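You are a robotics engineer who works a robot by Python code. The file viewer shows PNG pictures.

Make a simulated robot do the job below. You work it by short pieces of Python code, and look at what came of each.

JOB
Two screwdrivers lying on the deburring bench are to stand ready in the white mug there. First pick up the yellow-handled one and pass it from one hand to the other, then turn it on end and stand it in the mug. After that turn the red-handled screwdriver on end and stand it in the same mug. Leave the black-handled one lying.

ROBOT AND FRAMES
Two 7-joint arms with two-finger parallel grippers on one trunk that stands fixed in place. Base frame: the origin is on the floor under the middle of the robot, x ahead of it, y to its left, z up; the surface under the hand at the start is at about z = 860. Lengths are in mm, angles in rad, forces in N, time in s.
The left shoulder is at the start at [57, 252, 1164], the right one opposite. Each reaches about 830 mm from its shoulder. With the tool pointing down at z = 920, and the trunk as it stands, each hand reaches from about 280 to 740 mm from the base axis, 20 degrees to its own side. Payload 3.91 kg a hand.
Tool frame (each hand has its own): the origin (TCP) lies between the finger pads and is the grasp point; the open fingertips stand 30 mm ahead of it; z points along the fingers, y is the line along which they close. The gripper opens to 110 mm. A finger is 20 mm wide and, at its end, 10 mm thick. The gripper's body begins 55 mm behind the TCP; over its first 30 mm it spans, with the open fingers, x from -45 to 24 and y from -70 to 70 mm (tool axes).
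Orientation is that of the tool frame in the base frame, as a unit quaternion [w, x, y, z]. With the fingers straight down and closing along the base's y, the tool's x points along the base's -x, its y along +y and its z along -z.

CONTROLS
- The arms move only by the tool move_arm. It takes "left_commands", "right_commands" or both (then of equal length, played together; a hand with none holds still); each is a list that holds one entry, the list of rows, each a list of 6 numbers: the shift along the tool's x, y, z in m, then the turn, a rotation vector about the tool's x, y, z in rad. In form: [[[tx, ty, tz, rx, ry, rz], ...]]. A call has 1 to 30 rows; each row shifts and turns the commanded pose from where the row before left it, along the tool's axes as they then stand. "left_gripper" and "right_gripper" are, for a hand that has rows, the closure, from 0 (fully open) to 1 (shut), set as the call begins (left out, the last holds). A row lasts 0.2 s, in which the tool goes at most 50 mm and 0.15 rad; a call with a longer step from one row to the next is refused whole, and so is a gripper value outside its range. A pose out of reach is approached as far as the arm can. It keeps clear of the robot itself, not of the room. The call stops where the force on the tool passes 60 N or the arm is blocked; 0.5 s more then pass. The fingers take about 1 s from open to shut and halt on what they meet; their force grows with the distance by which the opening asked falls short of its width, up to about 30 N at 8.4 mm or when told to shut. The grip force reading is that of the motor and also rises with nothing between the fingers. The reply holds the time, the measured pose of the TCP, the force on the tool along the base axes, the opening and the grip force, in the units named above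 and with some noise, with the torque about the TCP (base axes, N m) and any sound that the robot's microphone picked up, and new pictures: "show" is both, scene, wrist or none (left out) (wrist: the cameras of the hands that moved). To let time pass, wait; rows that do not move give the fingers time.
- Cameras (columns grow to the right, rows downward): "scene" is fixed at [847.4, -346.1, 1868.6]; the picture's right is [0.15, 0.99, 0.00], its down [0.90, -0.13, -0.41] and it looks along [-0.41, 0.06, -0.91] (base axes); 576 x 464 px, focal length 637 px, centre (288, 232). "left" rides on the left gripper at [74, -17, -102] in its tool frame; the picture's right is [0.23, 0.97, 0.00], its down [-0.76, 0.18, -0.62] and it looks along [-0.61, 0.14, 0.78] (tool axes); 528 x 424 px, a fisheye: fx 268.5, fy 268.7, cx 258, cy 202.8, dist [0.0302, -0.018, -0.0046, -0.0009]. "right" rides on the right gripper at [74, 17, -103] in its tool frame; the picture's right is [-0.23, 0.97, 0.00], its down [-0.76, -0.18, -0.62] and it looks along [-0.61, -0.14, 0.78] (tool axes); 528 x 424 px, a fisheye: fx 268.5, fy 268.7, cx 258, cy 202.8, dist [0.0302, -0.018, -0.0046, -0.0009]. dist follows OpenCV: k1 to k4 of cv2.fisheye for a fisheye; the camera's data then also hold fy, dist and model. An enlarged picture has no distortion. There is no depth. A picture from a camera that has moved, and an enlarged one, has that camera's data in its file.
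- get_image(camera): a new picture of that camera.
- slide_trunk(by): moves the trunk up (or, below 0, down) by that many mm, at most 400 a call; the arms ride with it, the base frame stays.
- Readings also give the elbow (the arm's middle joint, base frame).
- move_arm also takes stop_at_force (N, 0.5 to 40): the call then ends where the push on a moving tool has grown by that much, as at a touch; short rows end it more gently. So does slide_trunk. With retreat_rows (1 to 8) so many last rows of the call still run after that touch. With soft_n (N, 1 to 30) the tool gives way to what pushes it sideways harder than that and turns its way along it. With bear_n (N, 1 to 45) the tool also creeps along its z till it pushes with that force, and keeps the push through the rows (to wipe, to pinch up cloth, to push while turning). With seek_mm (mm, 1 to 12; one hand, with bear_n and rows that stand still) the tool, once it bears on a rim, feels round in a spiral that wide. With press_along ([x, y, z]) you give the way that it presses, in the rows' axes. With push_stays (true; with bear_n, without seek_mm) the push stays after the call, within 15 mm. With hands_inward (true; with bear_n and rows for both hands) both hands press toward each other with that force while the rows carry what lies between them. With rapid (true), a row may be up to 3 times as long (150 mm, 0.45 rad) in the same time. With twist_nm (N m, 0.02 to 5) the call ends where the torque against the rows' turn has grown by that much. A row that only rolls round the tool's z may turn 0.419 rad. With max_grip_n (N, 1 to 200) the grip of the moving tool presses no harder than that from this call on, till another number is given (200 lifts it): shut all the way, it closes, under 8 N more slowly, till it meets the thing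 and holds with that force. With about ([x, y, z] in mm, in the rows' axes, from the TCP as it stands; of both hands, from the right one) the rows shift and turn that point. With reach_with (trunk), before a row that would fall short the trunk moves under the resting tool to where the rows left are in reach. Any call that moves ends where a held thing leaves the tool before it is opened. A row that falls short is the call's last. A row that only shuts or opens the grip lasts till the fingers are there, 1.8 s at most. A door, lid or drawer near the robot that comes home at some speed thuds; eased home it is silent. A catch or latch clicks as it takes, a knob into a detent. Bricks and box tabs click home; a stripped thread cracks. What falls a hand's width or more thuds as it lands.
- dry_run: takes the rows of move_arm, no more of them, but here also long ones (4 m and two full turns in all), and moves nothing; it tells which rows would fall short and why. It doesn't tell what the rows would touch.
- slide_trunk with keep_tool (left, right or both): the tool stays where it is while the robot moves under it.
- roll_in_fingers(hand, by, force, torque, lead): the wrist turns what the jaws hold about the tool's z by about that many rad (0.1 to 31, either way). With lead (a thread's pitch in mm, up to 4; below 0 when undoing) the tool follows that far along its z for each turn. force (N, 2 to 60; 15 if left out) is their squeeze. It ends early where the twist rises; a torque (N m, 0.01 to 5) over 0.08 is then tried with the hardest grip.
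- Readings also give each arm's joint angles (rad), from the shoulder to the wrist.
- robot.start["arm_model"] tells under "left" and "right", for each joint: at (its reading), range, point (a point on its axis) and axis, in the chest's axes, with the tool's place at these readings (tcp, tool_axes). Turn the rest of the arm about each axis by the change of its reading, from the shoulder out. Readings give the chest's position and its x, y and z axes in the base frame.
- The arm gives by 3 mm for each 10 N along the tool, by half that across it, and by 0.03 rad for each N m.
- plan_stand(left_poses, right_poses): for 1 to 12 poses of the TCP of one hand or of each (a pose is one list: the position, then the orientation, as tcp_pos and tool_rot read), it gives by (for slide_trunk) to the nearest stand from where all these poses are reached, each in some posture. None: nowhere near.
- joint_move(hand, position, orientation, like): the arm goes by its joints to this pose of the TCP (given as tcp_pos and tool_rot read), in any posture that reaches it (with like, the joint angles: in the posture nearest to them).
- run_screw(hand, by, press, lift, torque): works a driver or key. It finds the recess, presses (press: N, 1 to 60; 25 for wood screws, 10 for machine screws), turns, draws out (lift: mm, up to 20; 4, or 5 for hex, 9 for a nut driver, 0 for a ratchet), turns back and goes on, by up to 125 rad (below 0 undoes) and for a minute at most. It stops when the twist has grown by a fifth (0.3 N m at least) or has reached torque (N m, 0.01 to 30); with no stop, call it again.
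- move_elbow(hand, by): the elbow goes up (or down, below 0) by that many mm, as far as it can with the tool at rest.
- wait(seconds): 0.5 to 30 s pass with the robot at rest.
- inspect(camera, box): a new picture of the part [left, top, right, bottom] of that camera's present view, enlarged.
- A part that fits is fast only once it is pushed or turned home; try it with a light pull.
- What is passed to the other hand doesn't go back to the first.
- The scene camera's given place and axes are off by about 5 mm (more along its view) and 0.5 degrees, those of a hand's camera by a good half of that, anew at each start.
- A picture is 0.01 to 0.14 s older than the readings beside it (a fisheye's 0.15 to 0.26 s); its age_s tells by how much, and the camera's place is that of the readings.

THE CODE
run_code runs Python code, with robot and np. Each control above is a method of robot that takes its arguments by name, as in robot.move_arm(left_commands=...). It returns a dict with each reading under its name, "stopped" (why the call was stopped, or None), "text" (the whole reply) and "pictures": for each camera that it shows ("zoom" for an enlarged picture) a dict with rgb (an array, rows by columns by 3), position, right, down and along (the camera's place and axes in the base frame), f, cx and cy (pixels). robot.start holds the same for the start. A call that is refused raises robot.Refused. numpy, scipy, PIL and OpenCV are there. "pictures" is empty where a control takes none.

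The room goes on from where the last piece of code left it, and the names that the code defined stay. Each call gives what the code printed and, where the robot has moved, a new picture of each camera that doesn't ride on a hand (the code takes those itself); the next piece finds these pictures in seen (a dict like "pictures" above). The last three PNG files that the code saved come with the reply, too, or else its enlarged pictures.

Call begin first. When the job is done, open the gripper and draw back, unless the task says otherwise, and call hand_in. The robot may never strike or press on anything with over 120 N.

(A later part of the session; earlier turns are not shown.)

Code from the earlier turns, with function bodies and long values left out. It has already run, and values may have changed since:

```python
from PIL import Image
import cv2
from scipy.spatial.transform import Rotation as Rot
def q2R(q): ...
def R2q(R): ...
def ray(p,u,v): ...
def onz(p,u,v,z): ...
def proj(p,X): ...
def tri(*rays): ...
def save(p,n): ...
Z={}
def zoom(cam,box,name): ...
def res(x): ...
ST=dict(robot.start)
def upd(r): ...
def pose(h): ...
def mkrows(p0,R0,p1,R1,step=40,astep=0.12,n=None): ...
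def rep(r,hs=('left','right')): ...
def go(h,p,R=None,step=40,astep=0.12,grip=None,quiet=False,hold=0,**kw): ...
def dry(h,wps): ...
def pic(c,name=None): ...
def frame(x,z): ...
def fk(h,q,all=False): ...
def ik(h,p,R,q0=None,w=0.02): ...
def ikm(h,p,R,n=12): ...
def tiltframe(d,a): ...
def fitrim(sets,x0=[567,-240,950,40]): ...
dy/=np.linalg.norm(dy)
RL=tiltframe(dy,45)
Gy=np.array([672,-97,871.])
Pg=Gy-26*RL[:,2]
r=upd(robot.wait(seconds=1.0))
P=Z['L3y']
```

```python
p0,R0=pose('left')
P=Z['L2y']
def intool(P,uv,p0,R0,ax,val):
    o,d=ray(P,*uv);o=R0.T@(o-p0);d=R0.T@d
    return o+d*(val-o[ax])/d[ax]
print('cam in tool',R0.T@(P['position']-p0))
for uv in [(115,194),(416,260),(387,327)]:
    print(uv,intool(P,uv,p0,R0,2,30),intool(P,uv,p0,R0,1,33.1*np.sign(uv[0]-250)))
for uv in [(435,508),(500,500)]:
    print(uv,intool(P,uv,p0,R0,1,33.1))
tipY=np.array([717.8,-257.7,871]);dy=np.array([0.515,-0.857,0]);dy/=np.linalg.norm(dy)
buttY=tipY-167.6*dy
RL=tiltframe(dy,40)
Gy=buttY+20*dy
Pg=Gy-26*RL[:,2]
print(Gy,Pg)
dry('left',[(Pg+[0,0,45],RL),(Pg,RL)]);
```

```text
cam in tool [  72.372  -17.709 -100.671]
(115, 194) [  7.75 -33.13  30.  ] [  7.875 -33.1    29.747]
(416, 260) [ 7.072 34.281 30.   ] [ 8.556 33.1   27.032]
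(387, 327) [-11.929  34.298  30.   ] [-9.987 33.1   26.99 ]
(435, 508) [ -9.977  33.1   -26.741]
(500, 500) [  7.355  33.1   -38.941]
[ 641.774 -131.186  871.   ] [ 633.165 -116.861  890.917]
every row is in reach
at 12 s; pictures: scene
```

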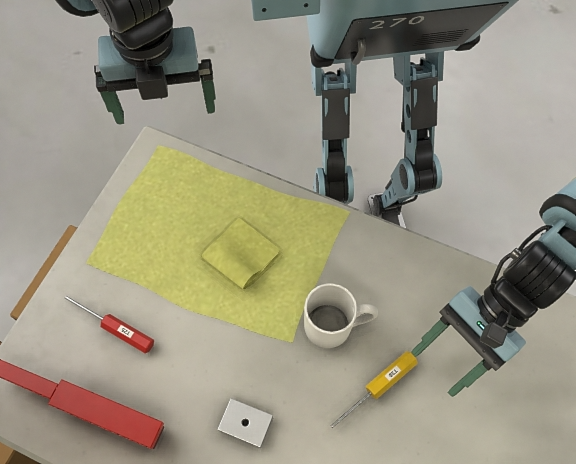

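```python
go('left',Pg+[0,0,32],RL,step=20,grip=0.5,hold=3)
pic('left','L5');
P=zoom('left',[165,60,365,260],'L5y');
```

```text
t 13.4 stopped: None
  left [636.3, -116.6, 923.3] x [ 0.391 -0.652  0.649] z [ 0.337 -0.555 -0.761] F [-0.1, 0.3, -0.5] w 55.5 gf 0.0 
     q [2.005, 0.007, -1.906, 1.051, -1.386, 0.578, -0.017] elb [391.6, 227.4, 1150.9]
L5y (528, 528, 3) 613.2 243.4 383.7
at 13 s; pictures: scene, L5.png, L5y.png
```

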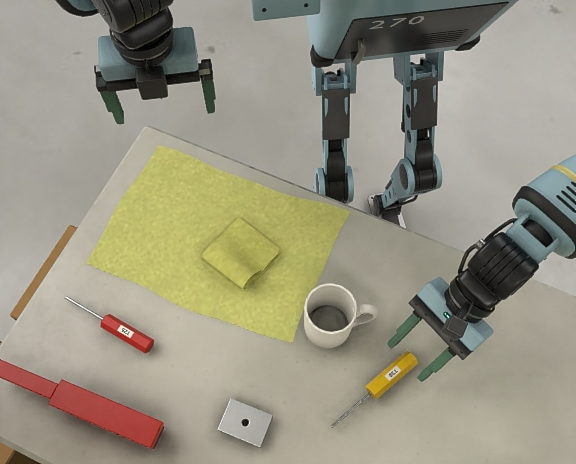

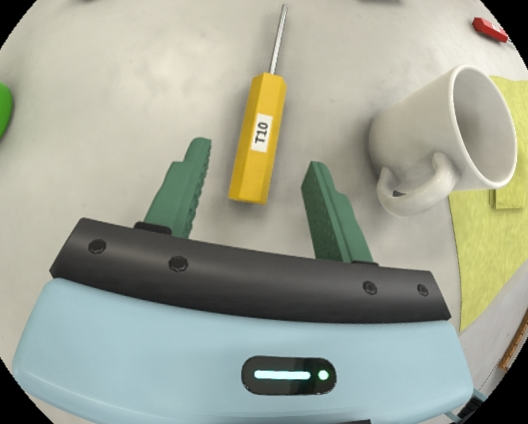

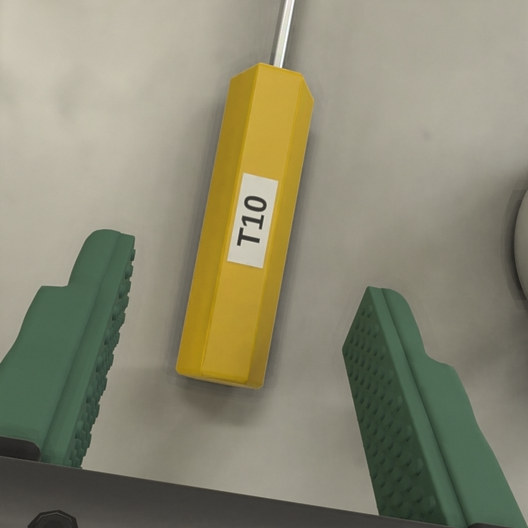

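```python
P=Z['L5y']
print('label',tri(ray(P,252.5,220.5),ray(Z['L3y'],263,343)))
c=[onz(P,*uv,870) for uv in [(231,79),(314,99),(176,371),(264,387)]]
print(np.array(c));nk=(c[0]+c[1])/2;bt=(c[2]+c[3])/2;d=(nk-bt);print(nk,bt,np.linalg.norm(d),d/np.linalg.norm(d),np.linalg.norm(c[0]-c[1]),np.linalg.norm(c[2]-c[3]))
dy=d/np.linalg.norm(d);RL=tiltframe(dy,40)
Gy=bt+20*dy;Pg=Gy-26*RL[:,2];print(Pg)
go('left',[Pg[0],Pg[1],900],RL,step=12,hold=1)
r=go('left',[Pg[0],Pg[1],880],RL,step=2,stop_at_force=3)
```

```text
label (array([ 654.814, -157.575,  872.31 ]), [0.6, 0.6])
[[ 687.855 -185.938  870.   ]
 [ 666.097 -199.387  870.   ]
 [ 643.002 -110.238  870.   ]
 [ 620.518 -123.794  870.   ]]
[ 676.976 -192.662  870.   ] [ 631.76  -117.016  870.   ] 88.1298077817415 [ 0.513 -0.858  0.   ] 25.57821524940744 26.254498992768706
[ 633.447 -119.838  889.917]
t 14.2 stopped: None
  left [632.7, -120.0, 898.9] x [ 0.392 -0.662  0.639] z [ 0.325 -0.55  -0.769] F [-0.1, 0.5, -0.2] w 55.5 gf 0.2 
     q [1.962, -0.016, -1.913, 1.016, -1.391, 0.567, -0.044] elb [391.7, 217.9, 1135.3]
t 16.3 stopped: stopped in row 8 (left hand): the force on the tool changed by as much as was asked; the commanded pose now lies on the row's line, as far along as the tool got
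  left [632.5, -119.2, 889.6] x [ 0.395 -0.658  0.641] z [ 0.326 -0.552 -0.767] F [-0.3, 0.3, 0.6] w 55.5 gf 0.1 
     q [1.941, -0.019, -1.915, 1.002, -1.398, 0.553, -0.047] elb [388.7, 219.5, 1128.0]
at 16 s; pictures: scene
```

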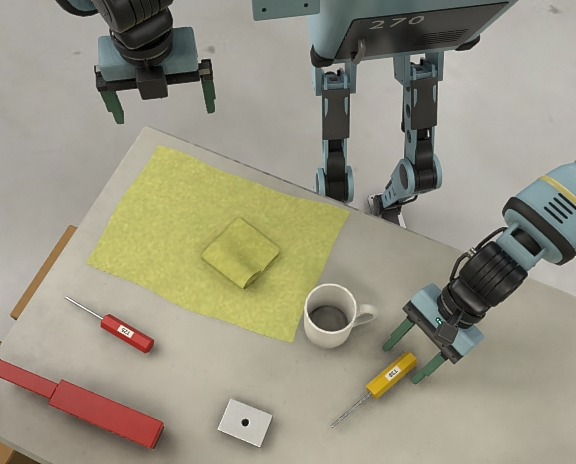

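```python
p0,R0=pose('left')
go('left',p0+[0,0,0.8],R0,quiet=True)
pic('left','L6')
r=upd(robot.move_arm(left_commands=[[[0]*6]*6],left_gripper=1.0));rep(r,('left',))
pic('left','L7');
```

```text
t 18.8 stopped: None
  left [632.3, -118.9, 889.9] x [ 0.396 -0.657  0.642] z [ 0.327 -0.552 -0.767] F [0.2, 0.2, 0.4] w 24.7 gf 30.3 
     q [1.943, -0.017, -1.915, 1.004, -1.398, 0.553, -0.045] elb [388.7, 219.5, 1128.0]
at 19 s; pictures: scene, L6.png, L7.png
```

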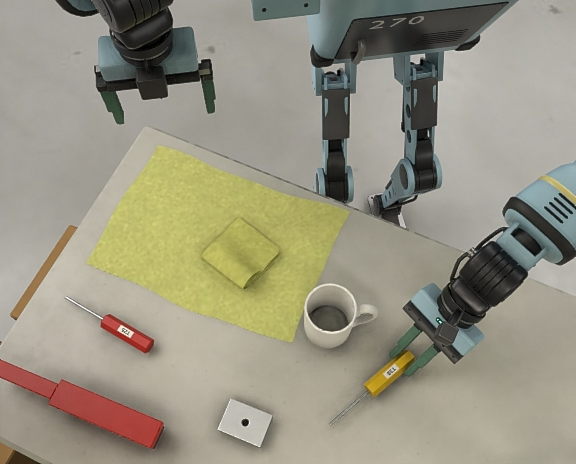

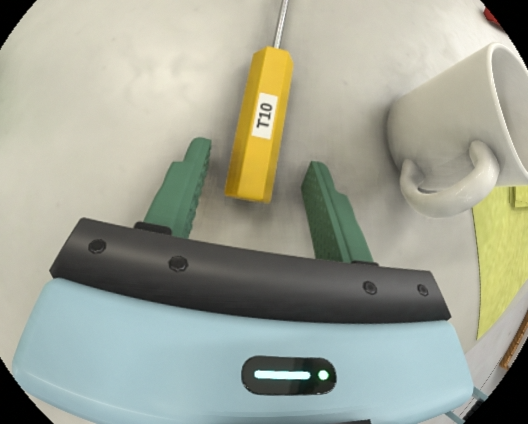

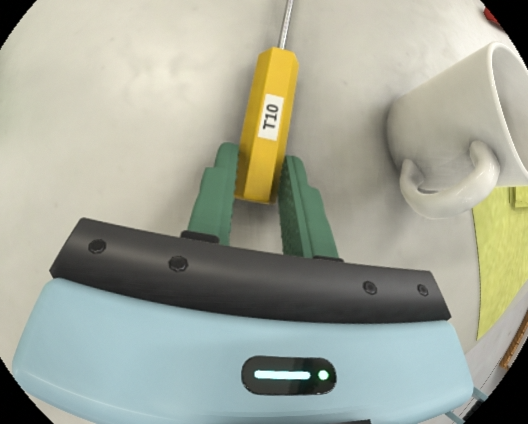

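```python
p0,R0=pose('left')
go('left',p0+[0,0,20],R0,step=7,hold=2)
pic('left','L8')
if ST['left_grip_width']>20:
    go('left',p0+[0,10,160],R0,step=20,hold=3)
    pic('left','L9'); print(ST['left_mean force'])
```

```text
t 19.9 stopped: None
  left [632.4, -118.2, 910.0] x [ 0.397 -0.656  0.642] z [ 0.327 -0.552 -0.767] F [-0.2, 0.1, -0.2] w 24.7 gf 30.0 
     q [1.979, -0.002, -1.904, 1.035, -1.393, 0.579, -0.028] elb [390.9, 223.5, 1142.0]
t 22.2 stopped: None
  left [634.3, -108.3, 1049.2] x [ 0.397 -0.658  0.64 ] z [ 0.325 -0.552 -0.768] F [0.1, -0.1, -0.7] w 24.7 gf 29.9 
     q [2.189, 0.061, -1.777, 1.114, -1.3, 0.785, -0.016] elb [388.0, 242.0, 1214.9]
[-0.25, -0.1, -0.57]
at 22 s; pictures: scene, L8.png, L9.png
```

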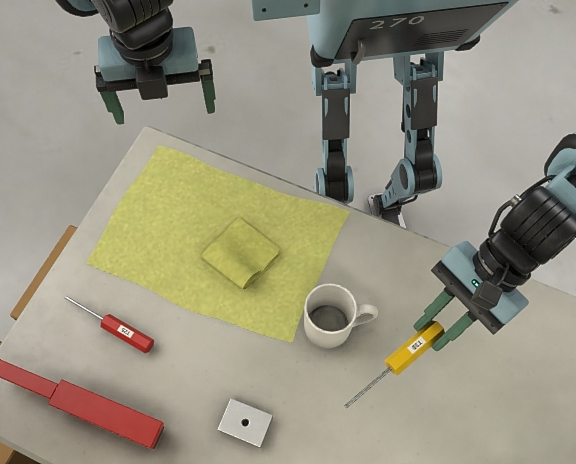

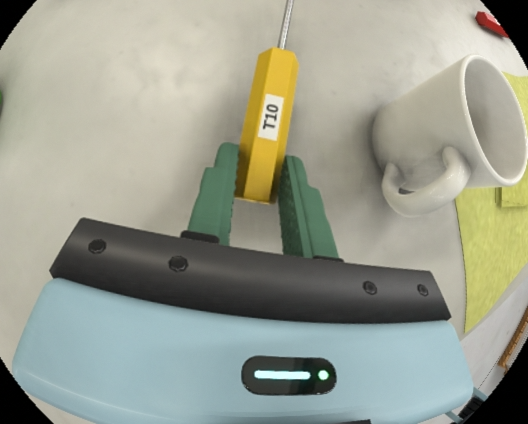

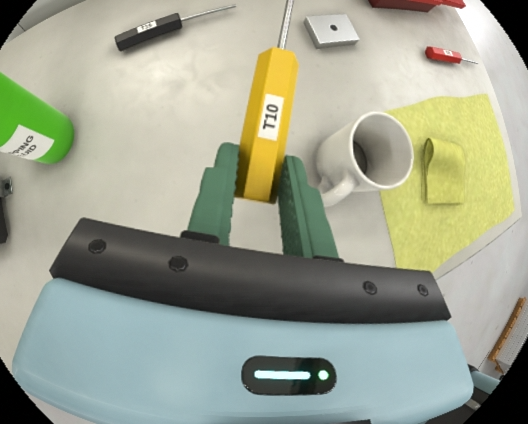

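```python
pG=np.array([632.3,-118.9,889.9]);RG=frame([0.396,-0.657,0.642],[0.327,-0.552,-0.767])
axL=RG.T@dy; bL=RG.T@(np.array([bt[0],bt[1],871.2])-pG); bL[1]=0; axL[1]=0;axL/=np.linalg.norm(axL)
print('axis',axL,'butt',bL)
print('bench edge',[onz(seen['scene'],*uv,860) for uv in[(148,126),(350,209),(575,296)]])
def Rz(a): return Rot.from_euler('z',a,degrees=True).as_matrix()
def hand_pose(B,d,side):
    # left tool pose so that the butt is at B, axis along d, hand on the 'side' direction
    d=np.array(d,float);side=np.array(side,float)
    z=axL[2]*d-axL[0]*side; x=axL[0]*d+axL[2]*side
    R=frame(x,z); return np.array(B)-R@bL,R
B=np.array([580,-50,1090.]);dH=np.array([1.,0,0]);sH=np.array([0,1.,0])
pLH,RLH=hand_pose(B,dH,sH);print(pLH,RLH)
dry('left',[(pLH,RLH)])
print(ik('left',pLH,RLH))
aR=np.radians(45)
zR=np.sin(aR)*dH+np.cos(aR)*sH; xR=np.cos(aR)*dH-np.sin(aR)*sH
RRH=frame(xR,zR); pRH=B+50*dH-15*zR
print(pRH)
def insR(h,a=45):
    h=np.array([np.cos(np.radians(h)),np.sin(np.radians(h)),0]);a=np.radians(a);dn=np.array([0,0,-1.])
    return frame(np.cos(a)*dn-np.sin(a)*h,np.sin(a)*dn+np.cos(a)*h)
for h in (0,30,60,90):
    RI=insR(h)
    dry('right',[(pRH-90*zR,RRH),(pRH,RRH),(np.array([565,-240,1110])-15*RI[:,2],RI),(np.array([565,-240,985])-15*RI[:,2],RI)])
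    q1=ik('right',pRH,RRH);q2=ik('right',np.array([565,-240,985])-15*RI[:,2],RI,q1[0]);print(h,q1,q2)
```

```text
axis [0.767 0.    0.642] butt [-13.449   0.     13.127]
bench edge [array([ 137.567, -507.463,  860.   ]), array([ 364.688, -163.96 ,  860.   ]), array([578.317, 176.08 , 860.   ])]
[ 581.894  -31.302 1090.   ] [[ 0.767 -0.     0.642]
 [ 0.642  0.    -0.767]
 [ 0.     1.     0.   ]]
every row is in reach
(array([ 1.975,  0.547, -1.745,  1.864, -0.419, -0.481,  0.382]), np.float64(0.0317523073778585), np.float64(0.00013088094097329475))
[ 619.393  -60.607 1090.   ]
right hand would fall short: row 1, 2, 3 (row 1: joint 4 at its end (1 is at the shoulder); short by 207.0 mm and 1.344 rad; another posture of the arm reaches the last pose; with reach_with the robot looks for a place from which the rows are in reach)
0 (array([-0.737,  2.507,  1.121,  1.83 , -2.832,  0.322, -2.972]), np.float64(44.8037378587899), np.float64(0.2967157535696853)) (array([-0.903,  2.205,  1.195,  2.131, -2.353,  1.124, -1.694]), np.float64(0.022248955876451787), np.float64(8.902482254034773e-05))
right hand would fall short: row 1, 2, 3 (row 1: joint 4 at its end (1 is at the shoulder); short by 207.0 mm and 1.344 rad; another posture of the arm reaches the last pose; with reach_with the robot looks for a place from which the rows are in reach)
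30 (array([-0.737,  2.507,  1.121,  1.83 , -2.832,  0.322, -2.972]), np.float64(44.8037378587899), np.float64(0.2967157535696853)) (array([-0.769,  2.078,  1.027,  2.039, -2.   ,  0.612, -2.44 ]), np.float64(0.010767670382618787), np.float64(4.404258050072178e-05))
right hand would fall short: row 1, 2, 3 (row 1: joint 4 at its end (1 is at the shoulder); short by 207.0 mm and 1.344 rad; another posture of the arm reaches the last pose; with reach_with the robot looks for a place from which the rows are in reach)
60 (array([-0.737,  2.507,  1.121,  1.83 , -2.832,  0.322, -2.972]), np.float64(44.8037378587899), np.float64(0.2967157535696853)) (array([-0.344,  2.536,  0.203,  1.782, -2.659, -0.443, -1.818]), np.float64(0.027583180992616606), np.float64(0.00014777725853793269))
right hand would fall short: row 1, 2, 3, 4 (row 1: joint 4 at its end (1 is at the shoulder); short by 207.0 mm and 1.344 rad; another posture of the arm reaches the last pose; with reach_with the robot looks for a place from which the rows are in reach)
90 (array([-0.737,  2.507,  1.121,  1.83 , -2.832,  0.322, -2.972]), np.float64(44.8037378587899), np.float64(0.2967157535696853)) (array([-0.505,  2.536,  0.271,  1.489, -2.832, -0.942, -2.042]), np.float64(11.73825458600198), np.float64(0.07501181016613555))
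at 22 s; pictures: scene
```

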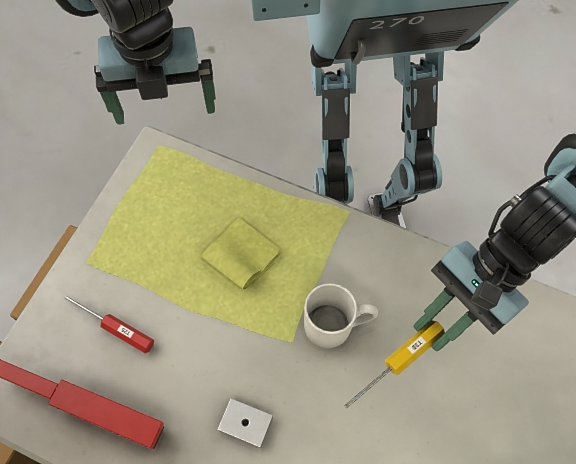

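```python
def track(h,q,wps,verbose=True):
    q=np.array(q,float);p0,R0=fk(h,q);worst=0
    for p,R in wps:
        rv=Rot.from_matrix(R0.T@R).as_rotvec();n=max(2,int(np.linalg.norm(p-p0)/40),int(np.linalg.norm(rv)/0.15))
        for i in range(1,n+1):
            q,e,ea=ik(h,p0+(p-p0)*i/n,R0@Rot.from_rotvec(rv*i/n).as_matrix(),q,w=0.03);worst=max(worst,e+300*ea)
        if verbose: print('   ',q.round(2),'worst',round(worst,1),'elbow',fk(h,q,True)[2][3].round())
        p0,R0=np.array(p,float),R
    return q
qn=np.array([1.6,0.7,-1.3,1.8,0,0,0.])
for q5 in (-1.5,0,1.5):
    qn[4]=q5
    qH,e,ea=ik('right',pRH,RRH,qn);print('H',qH,e,ea,fk('right',qH,True)[2][3])
qH=ik('right',pRH,RRH,np.array([1.6,0.7,-1.3,1.8,0,0,0.]))[0]
for h in (0,30,60):
    RI=insR(h);print(h)
    track('right',qH,[(np.array([565,-240,1110])-15*RI[:,2],RI),(np.array([565,-240,985])-15*RI[:,2],RI)])
print('from present')
track('right',ST['right_joint angles'],[(np.array([450,-350,1180.]),frame([0,-1,0],[0,0,-1])),(pRH-120*zR,RRH),(pRH,RRH)])
track('right',ST['right_joint angles'],[(np.array([450,-350,1180.]),frame([0,1,0],[0,0,-1])),(pRH-120*zR,RRH),(pRH,RRH)])
```

```text
H [ 1.893  0.743 -1.636  1.841 -0.438 -0.34   0.341] 0.02397237837890527 0.00015092478757484871 [ 322.152 -454.551 1127.669]
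H [ 1.696  0.734 -1.381  1.841 -0.083 -0.299 -0.145] 0.004747282984074103 2.6119537053563346e-05 [ 314.803 -452.483 1083.527]
H [ 1.503  0.685 -1.125  1.841  0.324 -0.32  -0.692] 0.018286411352375354 0.00011731716558323677 [ 306.059 -441.209 1038.323]
0
    [ 1.63  0.77 -0.78  2.09  0.85 -1.75  0.92] worst 0.0 elbow [ 301. -469. 1085.]
    [ 1.36  0.84 -0.88  2.13  0.62 -1.51  0.98] worst 0.0 elbow [ 261. -485. 1030.]
30
    [ 1.96  1.07 -1.22  2.    1.37 -1.15  0.44] worst 0.0 elbow [ 242. -531. 1161.]
    [ 1.73  1.11 -1.33  2.04  1.11 -0.9   0.5 ] worst 0.0 elbow [ 228. -537. 1118.]
60
    [ 2.3   1.08 -1.67  1.74  2.06 -0.98 -0.46] worst 0.1 elbow [ 236. -530. 1209.]
    [ 2.08  1.1  -1.76  1.78  1.97 -0.73 -0.56] worst 0.1 elbow [ 237. -534. 1167.]
from present
    [-0.95  2.2   2.04  2.21 -1.17  1.98 -2.97] worst 260.8 elbow [ 270. -505. 1212.]
    [-0.52  2.17  0.96  2.21 -2.83  0.35 -2.97] worst 260.8 elbow [ 238. -512. 1266.]
    [-0.74  2.51  1.12  1.83 -2.83  0.32 -2.97] worst 260.8 elbow [ 325. -427. 1258.]
    [ 0.17  2.54  0.28  1.75 -0.67  1.33 -1.23] worst 0.0 elbow [ 157. -434. 1420.]
    [-0.68  2.18  0.78  2.18  2.21  0.57 -2.14] worst 0.4 elbow [ 254. -512. 1231.]
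    [-0.8   2.54  0.9   1.84  2.32  0.59 -2.07] worst 0.4 elbow [ 335. -422. 1236.]
at 22 s; pictures: none, as the robot has not moved
```

```python
p1,R1=hand_pose(B,dH,[0,0,1.])
dry('left',[(p1,R1),(pLH,RLH)])
go('left',p1,R1,step=25,astep=0.1)
go('left',pLH,RLH,step=25,astep=0.1,hold=2)
pre=pRH-190*zR+[0,0,40]
ql=ik('right',pre,RRH,np.array([1.893,0.743,-1.636,1.841,-0.438,-0.34,0.341]))[0];print(pre,ql)
r=upd(robot.joint_move(hand='right',position=[float(x) for x in pre],orientation=R2q(RRH),like=[float(x) for x in ql]));rep(r)
pic('left','L10');pic('right','R1');
```

```text
every row is in reach
t 24.9 stopped: None
  left [580.6, -50.4, 1107.2] x [0.766 0.001 0.643] z [ 0.643 -0.004 -0.766] F [0.2, -0.1, -0.9] w 24.7 gf 29.7 
     q [2.627, -0.023, -2.063, 1.494, -1.611, 1.075, 1.545] elb [336.0, 217.5, 1344.0]
t 28.5 stopped: None
  left [580.7, -32.1, 1092.0] x [ 0.767  0.642 -0.   ] z [ 0.642 -0.767 -0.003] F [0.1, -0.5, 0.3] w 24.7 gf 29.9 
     q [1.482, 0.487, -1.127, 1.868, -2.866, 0.443, 2.417] elb [329.2, 382.5, 1016.0]
[ 485.043 -194.957 1130.   ] [ 1.974  1.351 -1.646  2.346 -0.384 -0.223  0.315]
t 32.9 stopped: None
  left [581.3, -32.7, 1092.3] x [ 0.767  0.642 -0.   ] z [ 0.642 -0.767 -0.003] F [-0.1, -0.7, 0.0] w 24.7 gf 30.1 
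     q [1.471, 0.482, -1.115, 1.866, -2.85, 0.445, 2.395] elb [331.3, 383.7, 1013.3]
  right [484.2, -195.2, 1129.4] x [ 0.708 -0.706 -0.002] z [ 0.706  0.708 -0.002] F [-1.3, 1.4, -1.3] w 109.9 gf 0.0 
     q [1.925, 1.354, -1.592, 2.347, -0.332, -0.218, 0.262] elb [160.7, -571.1, 1149.0]
at 33 s; pictures: scene, L10.png, R1.png
```

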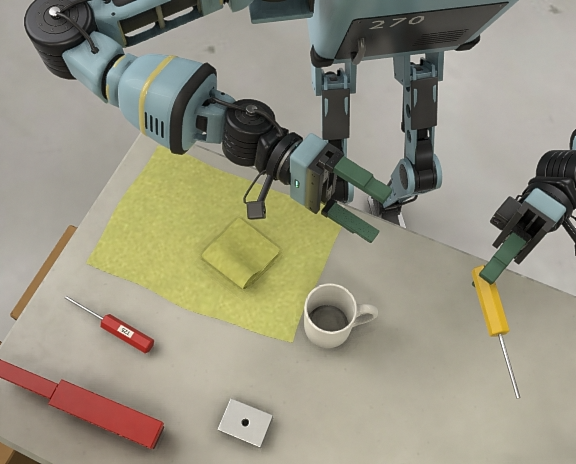

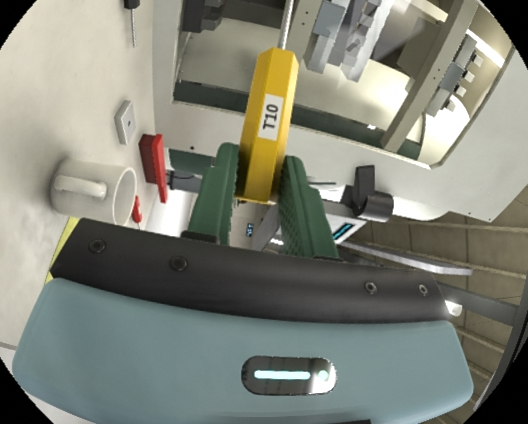

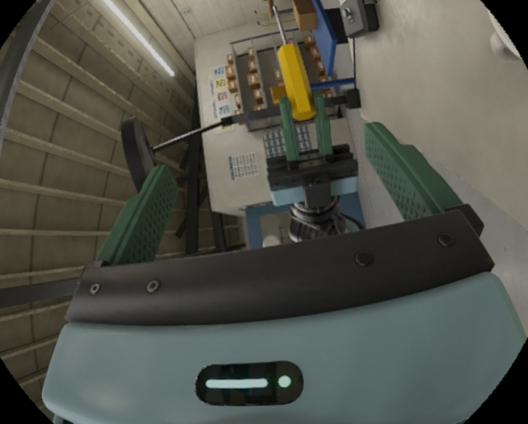

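```python
pL,RLm=pose('left')
Bm=pL+RLm@bL; dm=RLm@axL; sm=np.cross(RLm[:,1],dm); print(Bm,dm,sm)
zR=np.sin(aR)*dm+np.cos(aR)*sm; xR=np.cos(aR)*dm-np.sin(aR)*sm
RRH=frame(xR,zR); pRH=Bm+52*dm-14*zR;print(pRH)
dry('right',[(pRH-60*zR,RRH),(pRH,RRH)])
go('right',pRH-60*zR,RRH,step=25,grip=0.45,hold=3)
pic('right','R2');
zoom('right',[150,30,370,250],'R2z');
zoom('scene',[400,200,576,410],'sH');
```

```text
[ 579.408  -51.398 1092.264] [ 1.     0.    -0.002] [-0.     1.     0.002]
[ 621.509  -61.293 1092.146]
every row is in reach
t 34.9 stopped: None
  right [581.2, -102.4, 1093.4] x [ 0.708 -0.706 -0.003] z [0.706 0.708 0.   ] F [-0.5, 0.3, -0.5] w 60.3 gf 0.1 
     q [1.831, 0.913, -1.566, 2.009, -0.365, -0.325, 0.229] elb [284.6, -497.7, 1119.2]
R2z (528, 528, 3) 522.8 258.3 422.5
sH (464, 576, 3) 1408.4 -60.3 70.7
at 35 s; pictures: scene, R2.png, R2z.png, sH.png
```

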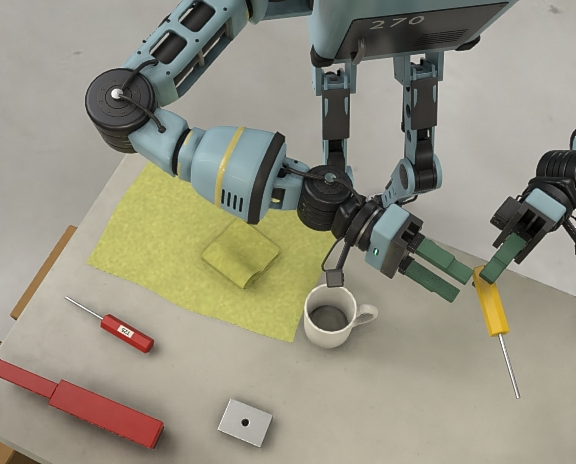

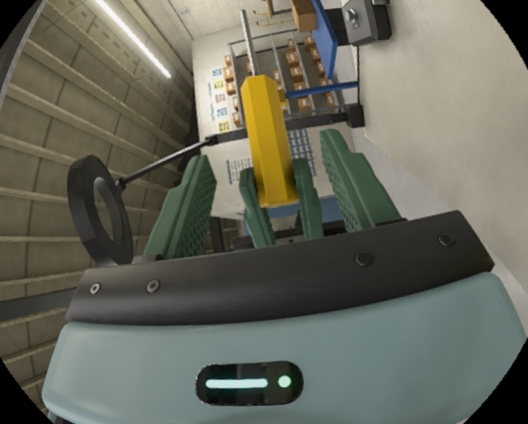

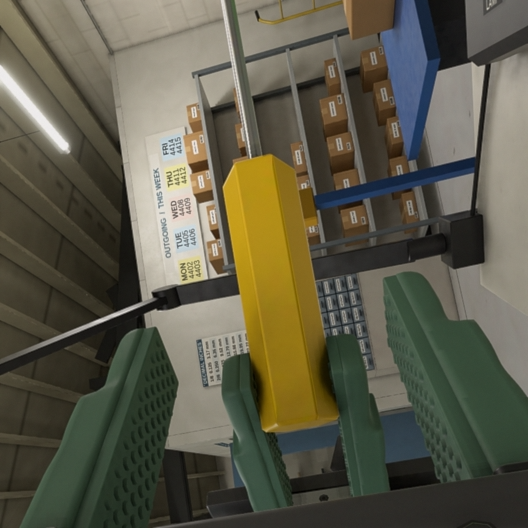

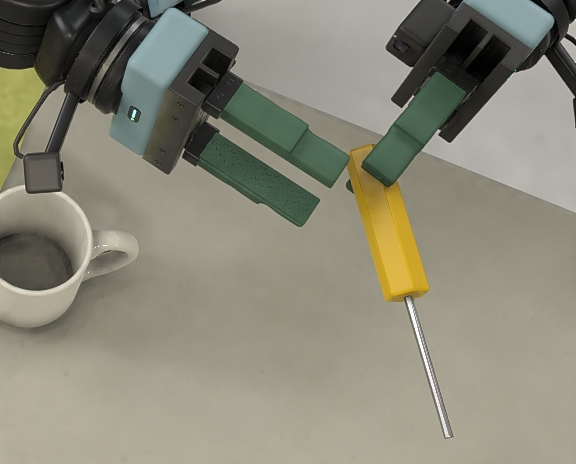

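```python
print('lamp',tri(ray(Z['R2'],108,208),ray(Z['R1'],143,155)))
pL,RLm=pose('left');pR,RRm=pose('right')
Bm=pL+RLm@bL; dm=RLm@axL
def overlay(P,pts,name,scale=1):
    im=P['rgb'].copy()
    for X in pts:
        u,v=proj(P,X); cv2.circle(im,(int(round(u)),int(round(v))),2,(255,0,255),-1)
    Image.fromarray(im).save(name)
pts=[]
for s in (0,88):
    for k in range(6):
        pts.append(Bm+s*dm+13*(np.cos(k*np.pi/3)*RLm[:,1]+np.sin(k*np.pi/3)*sm))
pts+=[Bm+167.6*dm,Bm+120*dm]
for sx in(-10,10):
    for sy in(-1,1): pts.append(pR+RRm@[sx,sy*30.15,30])
overlay(Z['R2z'],pts,'o1.png');overlay(Z['sH'],pts,'o2.png')
```

```text
lamp (array([ 646.207,  114.923, 1374.189]), [9.1, 9.1])
at 35 s; pictures: o1.png, o2.png
```

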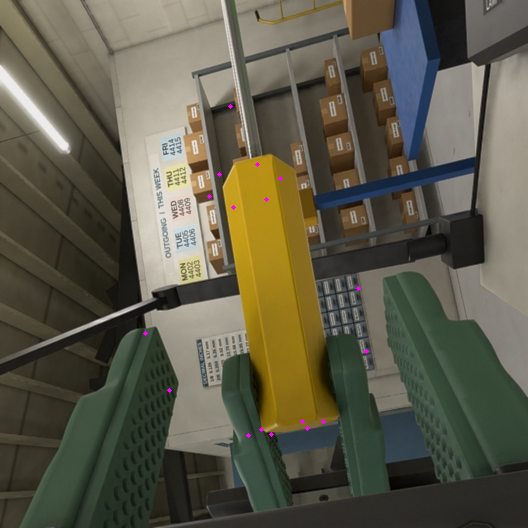

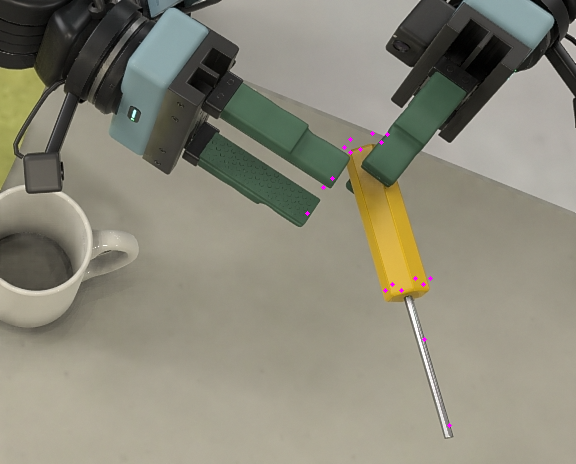

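```python
go('right',pRH,RRH,step=5,stop_at_force=4,hold=2)
print(ST['left_tcp_pos'],ST['left_contact_force'])
zoom('right',[150,30,370,250],'R3z');
zoom('scene',[420,220,560,360],'sH2');
```

```text
t 38.0 stopped: None
  right [620.6, -62.9, 1093.3] x [ 0.708 -0.706 -0.003] z [0.706 0.708 0.   ] F [0.1, -0.8, -0.4] w 60.3 gf 0.0 
     q [1.864, 0.745, -1.585, 1.836, -0.361, -0.319, 0.248] elb [321.3, -456.6, 1119.8]
[581.4, -32.8, 1092.4] [-0.8, -0.3, -1.0]
R3z (528, 528, 3) 522.8 258.3 422.5
sH2 (464, 576, 3) 2112.6 -378.5 39.8
at 38 s; pictures: scene, R3z.png, sH2.png
```

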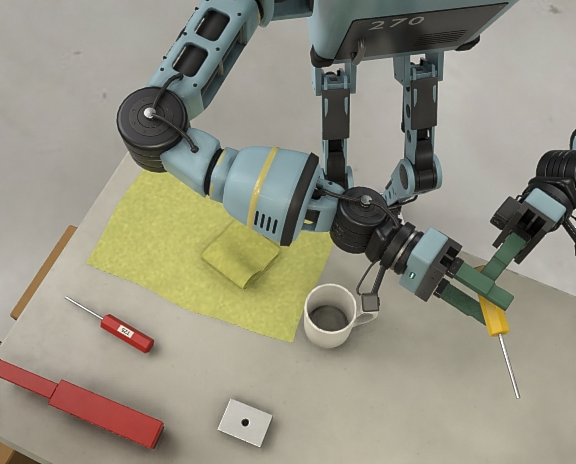

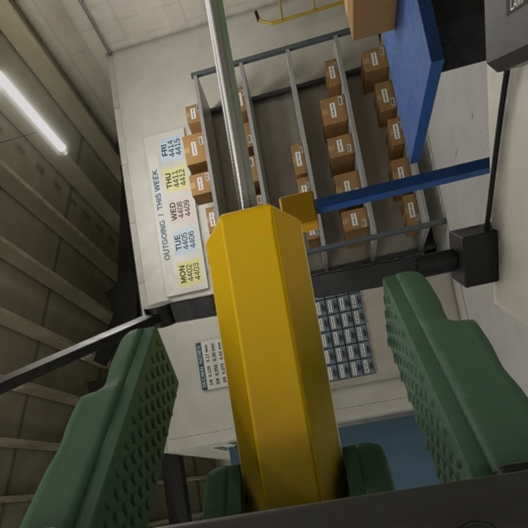

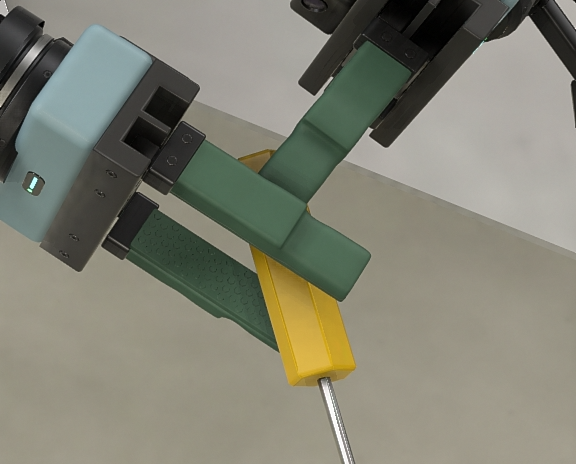

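```python
r=upd(robot.move_arm(right_commands=[[[0,0.001,0,0,0,0]]+[[0]*6]*2],right_gripper=0.67));rep(r)
zoom('scene',[420,220,560,360],'sH3');
r=upd(robot.move_arm(right_commands=[[[0]*6]*6],right_gripper=1.0));rep(r)
zoom('right',[150,30,370,250],'R4z');
zoom('scene',[420,220,560,360],'sH4');
```

```text
t 38.7 stopped: None
  left [581.4, -32.8, 1092.4] x [ 0.767  0.642 -0.   ] z [ 0.642 -0.767 -0.003] F [0.2, 0.0, -0.8] w 24.7 gf 30.3 
     q [1.475, 0.483, -1.115, 1.868, -2.848, 0.449, 2.393] elb [329.3, 384.2, 1013.4]
  right [621.3, -62.9, 1091.7] x [ 0.708 -0.706 -0.003] z [0.706 0.708 0.   ] F [0.3, 0.6, 0.2] w 36.2 gf 0.1 
     q [1.861, 0.745, -1.583, 1.834, -0.365, -0.319, 0.248] elb [321.8, -456.6, 1117.8]
sH3 (464, 576, 3) 2112.6 -378.5 39.8
t 40.3 stopped: None
  left [581.3, -33.0, 1092.2] x [ 0.77   0.639 -0.002] z [ 0.639 -0.77  -0.004] F [-0.4, -0.6, -1.3] w 24.7 gf 29.8 
     q [1.477, 0.483, -1.115, 1.868, -2.847, 0.449, 2.393] elb [329.3, 384.2, 1013.4]
  right [620.8, -64.2, 1091.4] x [ 0.708 -0.706 -0.003] z [0.706 0.708 0.   ] F [-0.3, -0.3, 1.0] w 24.7 gf 30.5 
     q [1.859, 0.747, -1.581, 1.836, -0.365, -0.318, 0.248] elb [321.6, -456.2, 1116.9]
R4z (528, 528, 3) 522.8 258.3 422.5
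sH4 (464, 576, 3) 2112.6 -378.5 39.8
at 40 s; pictures: scene, sH3.png, R4z.png, sH4.png
```

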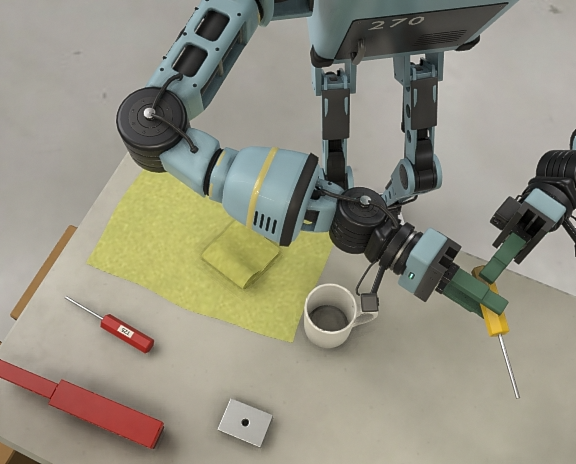

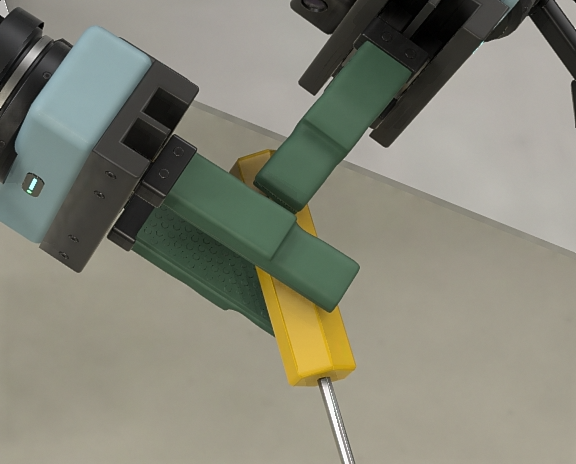

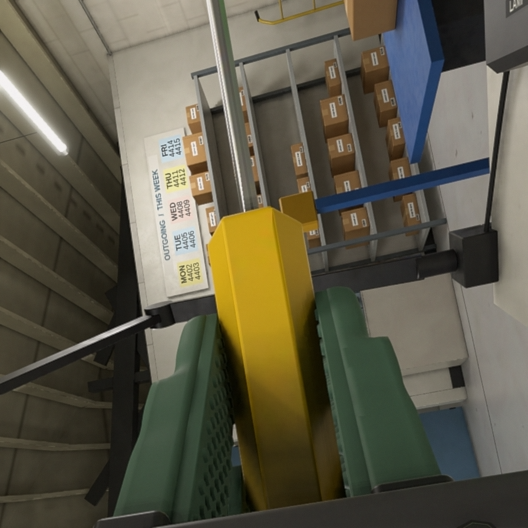

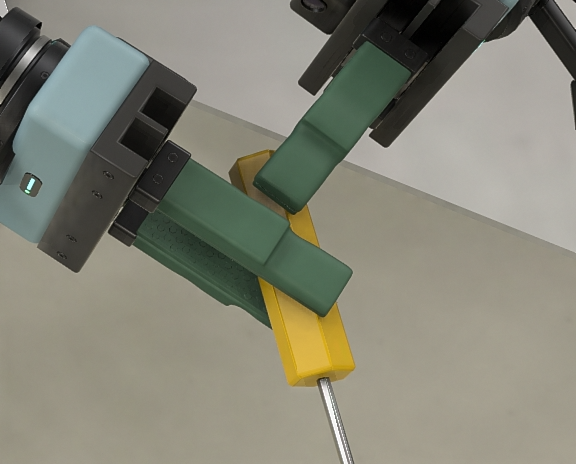

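```python
pL,RLm=pose('left');pR,RRm=pose('right')
Bm=pL+RLm@bL; dm=RLm@axL
axR=RRm.T@dm; bR=RRm.T@(Bm-pR); print(axR,bR)
r=upd(robot.move_arm(left_commands=[[[0]*6]*4],left_gripper=0.45));rep(r)
go('left',pL-110*RLm[:,2],RLm,step=20,hold=2)
print(ST['right_grip_width'],ST['right_mean force'])
zoom('right',[150,30,370,250],'R5z');
zoom('left',[150,30,370,250],'L11z');
zoom('scene',[420,240,576,410],'sH5');
```

```text
[0.711 0.002 0.703] [-38.206  -0.659 -20.407]
t 41.7 stopped: None
  left [581.5, -33.0, 1092.8] x [ 0.77   0.639 -0.002] z [ 0.639 -0.77  -0.004] F [-0.1, 0.1, -0.5] w 60.7 gf 0.1 
     q [1.478, 0.483, -1.115, 1.868, -2.843, 0.45, 2.393] elb [331.3, 383.3, 1012.5]
  right [620.7, -64.4, 1091.0] x [ 0.708 -0.706 -0.003] z [0.706 0.708 0.   ] F [0.3, 0.2, -0.8] w 24.7 gf 30.4 
     q [1.859, 0.747, -1.581, 1.836, -0.365, -0.318, 0.248] elb [321.6, -456.2, 1116.9]
t 43.6 stopped: None
  left [511.3, 53.0, 1092.6] x [ 0.768  0.641 -0.002] z [ 0.641 -0.768 -0.004] F [0.9, -0.3, 0.1] w 60.7 gf 0.0 
     q [1.122, 0.665, -0.764, 2.208, -2.574, 0.553, 2.032] elb [251.1, 438.9, 962.5]
24.7 [-0.11, 0.3, -0.15]
R5z (528, 528, 3) 522.8 258.3 422.5
L11z (528, 528, 3) 522.8 258.3 422.5
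sH5 (464, 576, 3) 1739.8 -210.1 -21.8
at 44 s; pictures: scene, R5z.png, L11z.png, sH5.png
```

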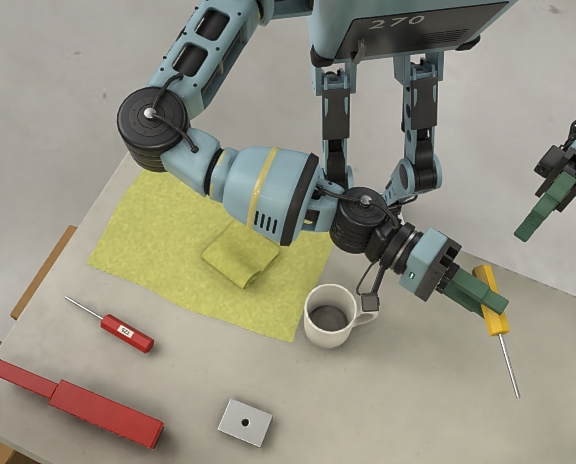

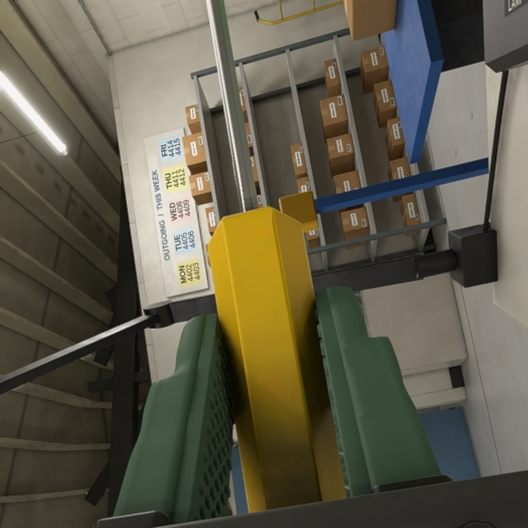

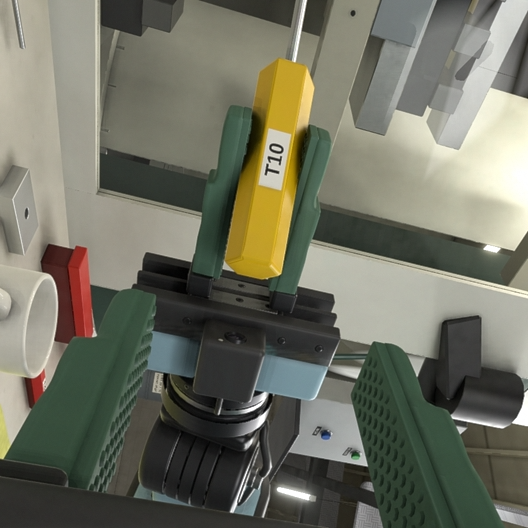

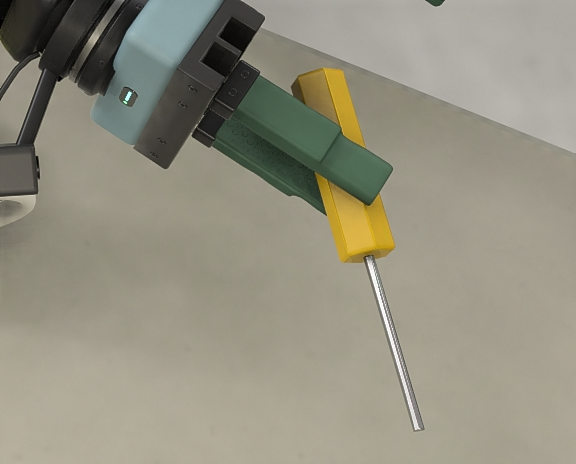

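```python
camT={'left':np.array([74,-17,-102.]),'right':np.array([74,17,-103.])}
vL=np.array([-0.315,0.07,0.944]);vL/=np.linalg.norm(vL)
def lookat(h,c,T,Rref,v=vL):
    w=np.array(T,float)-c;w/=np.linalg.norm(w);a=Rref@v
    ax=np.cross(a,w);R=Rot.from_rotvec(ax/np.linalg.norm(ax)*np.arccos(a@w)).as_matrix()@Rref
    return np.array(c,float)-R@camT[h],R
M=np.array([564,-239.5,953.])
pL,RLm=pose('left')
c=np.array([500,60,1120.])
pO,RO=lookat('left',c,M,frame([0,0,1],[0.2,-1,0]));print(pO,RO)
pO2,RO2=lookat('left',np.array([500,140,1150.]),M,frame([0,0,1],[0.2,-1,0]));print(pO2,RO2)
track('left',ST['left_joint angles'],[(pO2,RO2),(pO,RO)])
dry('left',[(pO2,RO2),(pO,RO)])
RI=insR(30)
dry('right',[(np.array([565,-240,1120])-15*RI[:,2],RI),(np.array([565,-240,985])-15*RI[:,2],RI)]);
```

```text
[ 510.501  -27.85  1028.67 ] [[ 0.005 -0.964  0.267]
 [-0.18  -0.263 -0.948]
 [ 0.984 -0.044 -0.174]]
[ 506.406   49.274 1061.137] [[ 0.009 -0.973  0.232]
 [-0.152 -0.23  -0.961]
 [ 0.988 -0.026 -0.15 ]]
    [ 2.06  0.85 -1.87  1.95 -2.83 -0.25  1.14] worst 0.0 elbow [ 300.  483. 1166.]
    [ 1.9   0.65 -1.74  1.89 -2.83 -0.04  1.06] worst 0.0 elbow [ 340.  429. 1125.]
every row is in reach
every row is in reach
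at 44 s; pictures: scene
```

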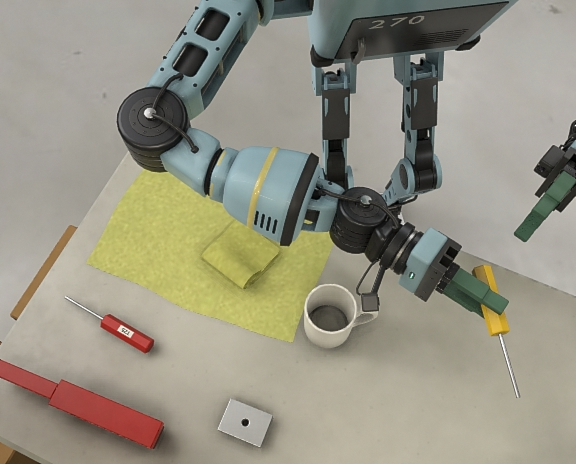

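```python
axR=np.array([0.711,0,0.703]);axR/=np.linalg.norm(axR);bR=np.array([-38.2,0,-20.4]);tipR=bR+167.6*axR;print(tipR)
def ins_pose(tip,hdeg,lean,ax,tipT):
    # lean>0: the handle leans toward h (away from the hand)
    h=np.array([np.cos(np.radians(hdeg)),np.sin(np.radians(hdeg)),0]);l=np.radians(lean)
    d=-(np.cos(l)*np.array([0,0,1.])+np.sin(l)*h); s=np.cos(l)*h-np.sin(l)*np.array([0,0,1.])
    R=frame(ax[0]*d-ax[2]*s, ax[2]*d+ax[0]*s)
    return np.array(tip,float)-R@tipT,R
pR,RRm=pose('right')
p1,R1=ins_pose([564,-239.5,1020],30,0,axR,tipR);print(p1)
dry('right',[(pR+[-10,-30,50],RRm),(p1,R1)])
go('right',pR+[-10,-30,50],RRm,step=25,quiet=True)
go('right',p1,R1,step=20,astep=0.09,hold=2)
go('left',pO2,RO2,step=25,astep=0.12,grip=0.0,hold=3)
pic('left','L12');pic('right','R6');
```

```text
[80.98   0.    97.439]
[ 553.303 -245.676 1146.093]
every row is in reach
t 49.4 stopped: None
  right [553.5, -245.1, 1145.7] x [-0.607 -0.348 -0.715] z [ 0.621  0.354 -0.699] F [-0.3, 0.6, -0.4] w 24.7 gf 29.7 
     q [2.499, 1.08, -1.805, 1.984, 1.539, -0.935, 0.463] elb [222.9, -534.8, 1238.3]
t 53.0 stopped: None
  left [506.6, 48.4, 1059.2] x [ 0.005 -0.16   0.987] z [ 0.233 -0.96  -0.157] F [0.2, -0.2, 0.5] w 109.7 gf 0.0 
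     q [2.171, 0.82, -2.007, 1.944, -2.503, -0.286, 0.843] elb [300.3, 476.2, 1188.6]
at 53 s; pictures: scene, L12.png, R6.png
```

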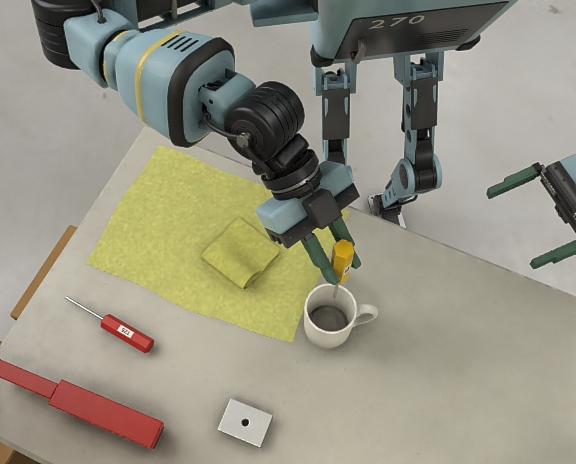

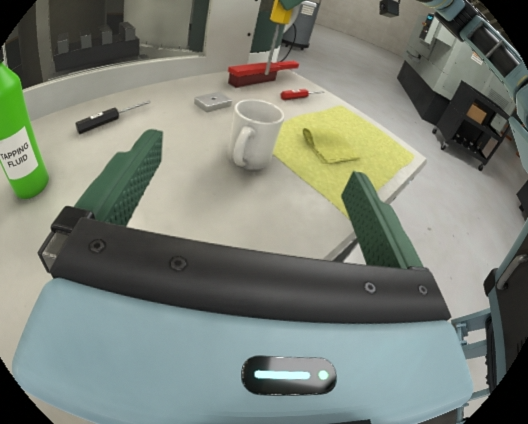

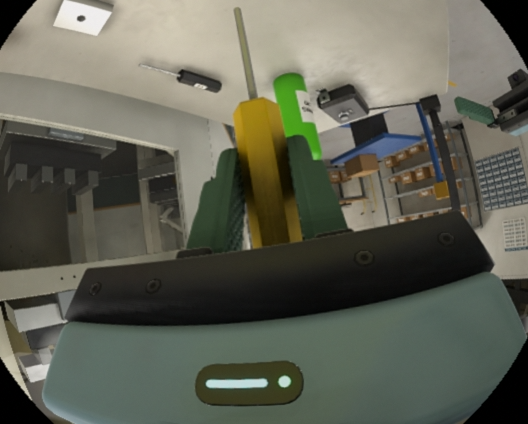

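```python
zoom('left',[190,45,330,185],'LA');
go('left',pO,RO,step=25,hold=3)
zoom('left',[180,20,350,190],'LB');
zoom('scene',[280,225,400,355],'sM2');
```

```text
LA (528, 528, 3) 865.1 255.9 585.4
t 54.7 stopped: None
  left [510.6, -25.0, 1029.9] x [ 0.009 -0.173  0.985] z [ 0.269 -0.948 -0.169] F [-0.9, 0.0, -1.1] w 109.7 gf 0.0 
     q [1.92, 0.651, -1.768, 1.888, -2.44, -0.056, 0.684] elb [338.1, 429.8, 1131.4]
LB (528, 528, 3) 667.7 240.6 559.7
sM2 (464, 576, 3) 2275.1 102.4 25.0
at 55 s; pictures: scene, LA.png, LB.png, sM2.png
```

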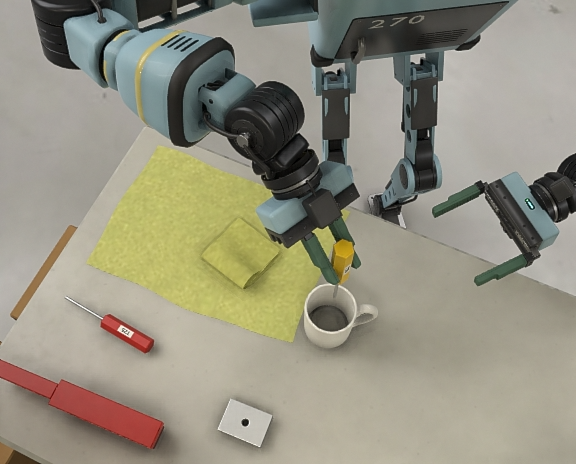

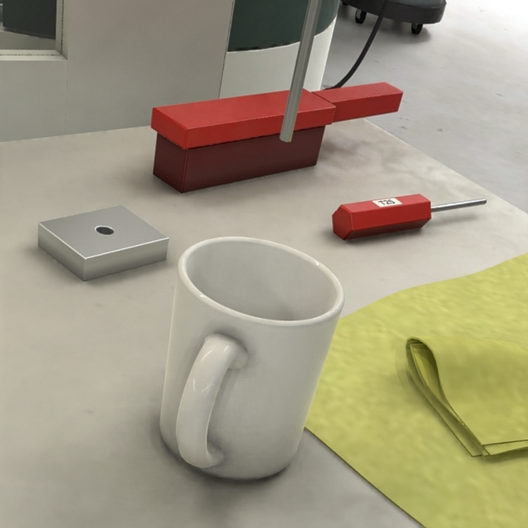

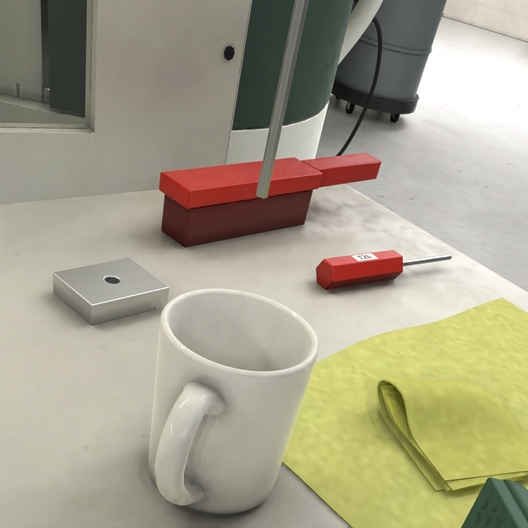

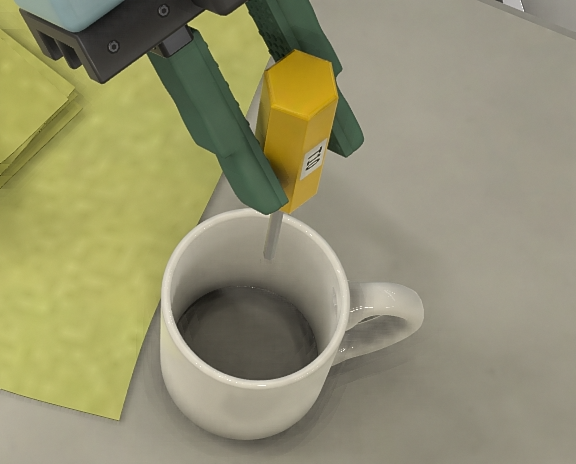

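```python
pR,RRm=pose('right');T=pR+RRm@tipR;print('pred tip',T,[proj(Z[n],T) for n in('LA','LB','sM2')])
print(tri(ray(Z['LA'],286,140),ray(Z['LB'],262,196),ray(Z['sM2'],268,258)))
def circ(M,r,n=72): return [np.array([M[0]+r*np.cos(a),M[1]+r*np.sin(a),M[2]]) for a in np.linspace(0,2*np.pi,n,endpoint=False)]
def multi(names,pts,out,boxes):
    ims=[]
    for n,b in zip(names,boxes):
        P=Z[n];im=cv2.resize(P['rgb'][b[1]:b[3],b[0]:b[2]],(560,560),interpolation=cv2.INTER_CUBIC);s=560/(b[2]-b[0])
        for X in pts:
            u,v=proj(P,X);cv2.circle(im,(int(round((u-b[0])*s)),int(round((v-b[1])*s))),1,(255,0,255),-1)
        ims.append(im)
    Image.fromarray(np.hstack(ims)).save(out)
pts=circ(M,40.5)+circ([M[0],M[1],862],38)+[T]
multi(['LA','LB'],pts,'o1.png',[(120,210,400,490),(100,248,380,528)])
multi(['L1m','sM2'],pts,'o2.png',[(20,80,420,480),(120,180,400,460)])
```

```text
pred tip [ 564.713 -238.48  1019.255] [array([284.111, 122.713]), array([257.459, 181.208]), array([267.92 , 236.766])]
(array([ 565.209, -240.465, 1011.897]), [2.4, 3.4, 5.8])
at 55 s; pictures: o1.png, o2.png
```

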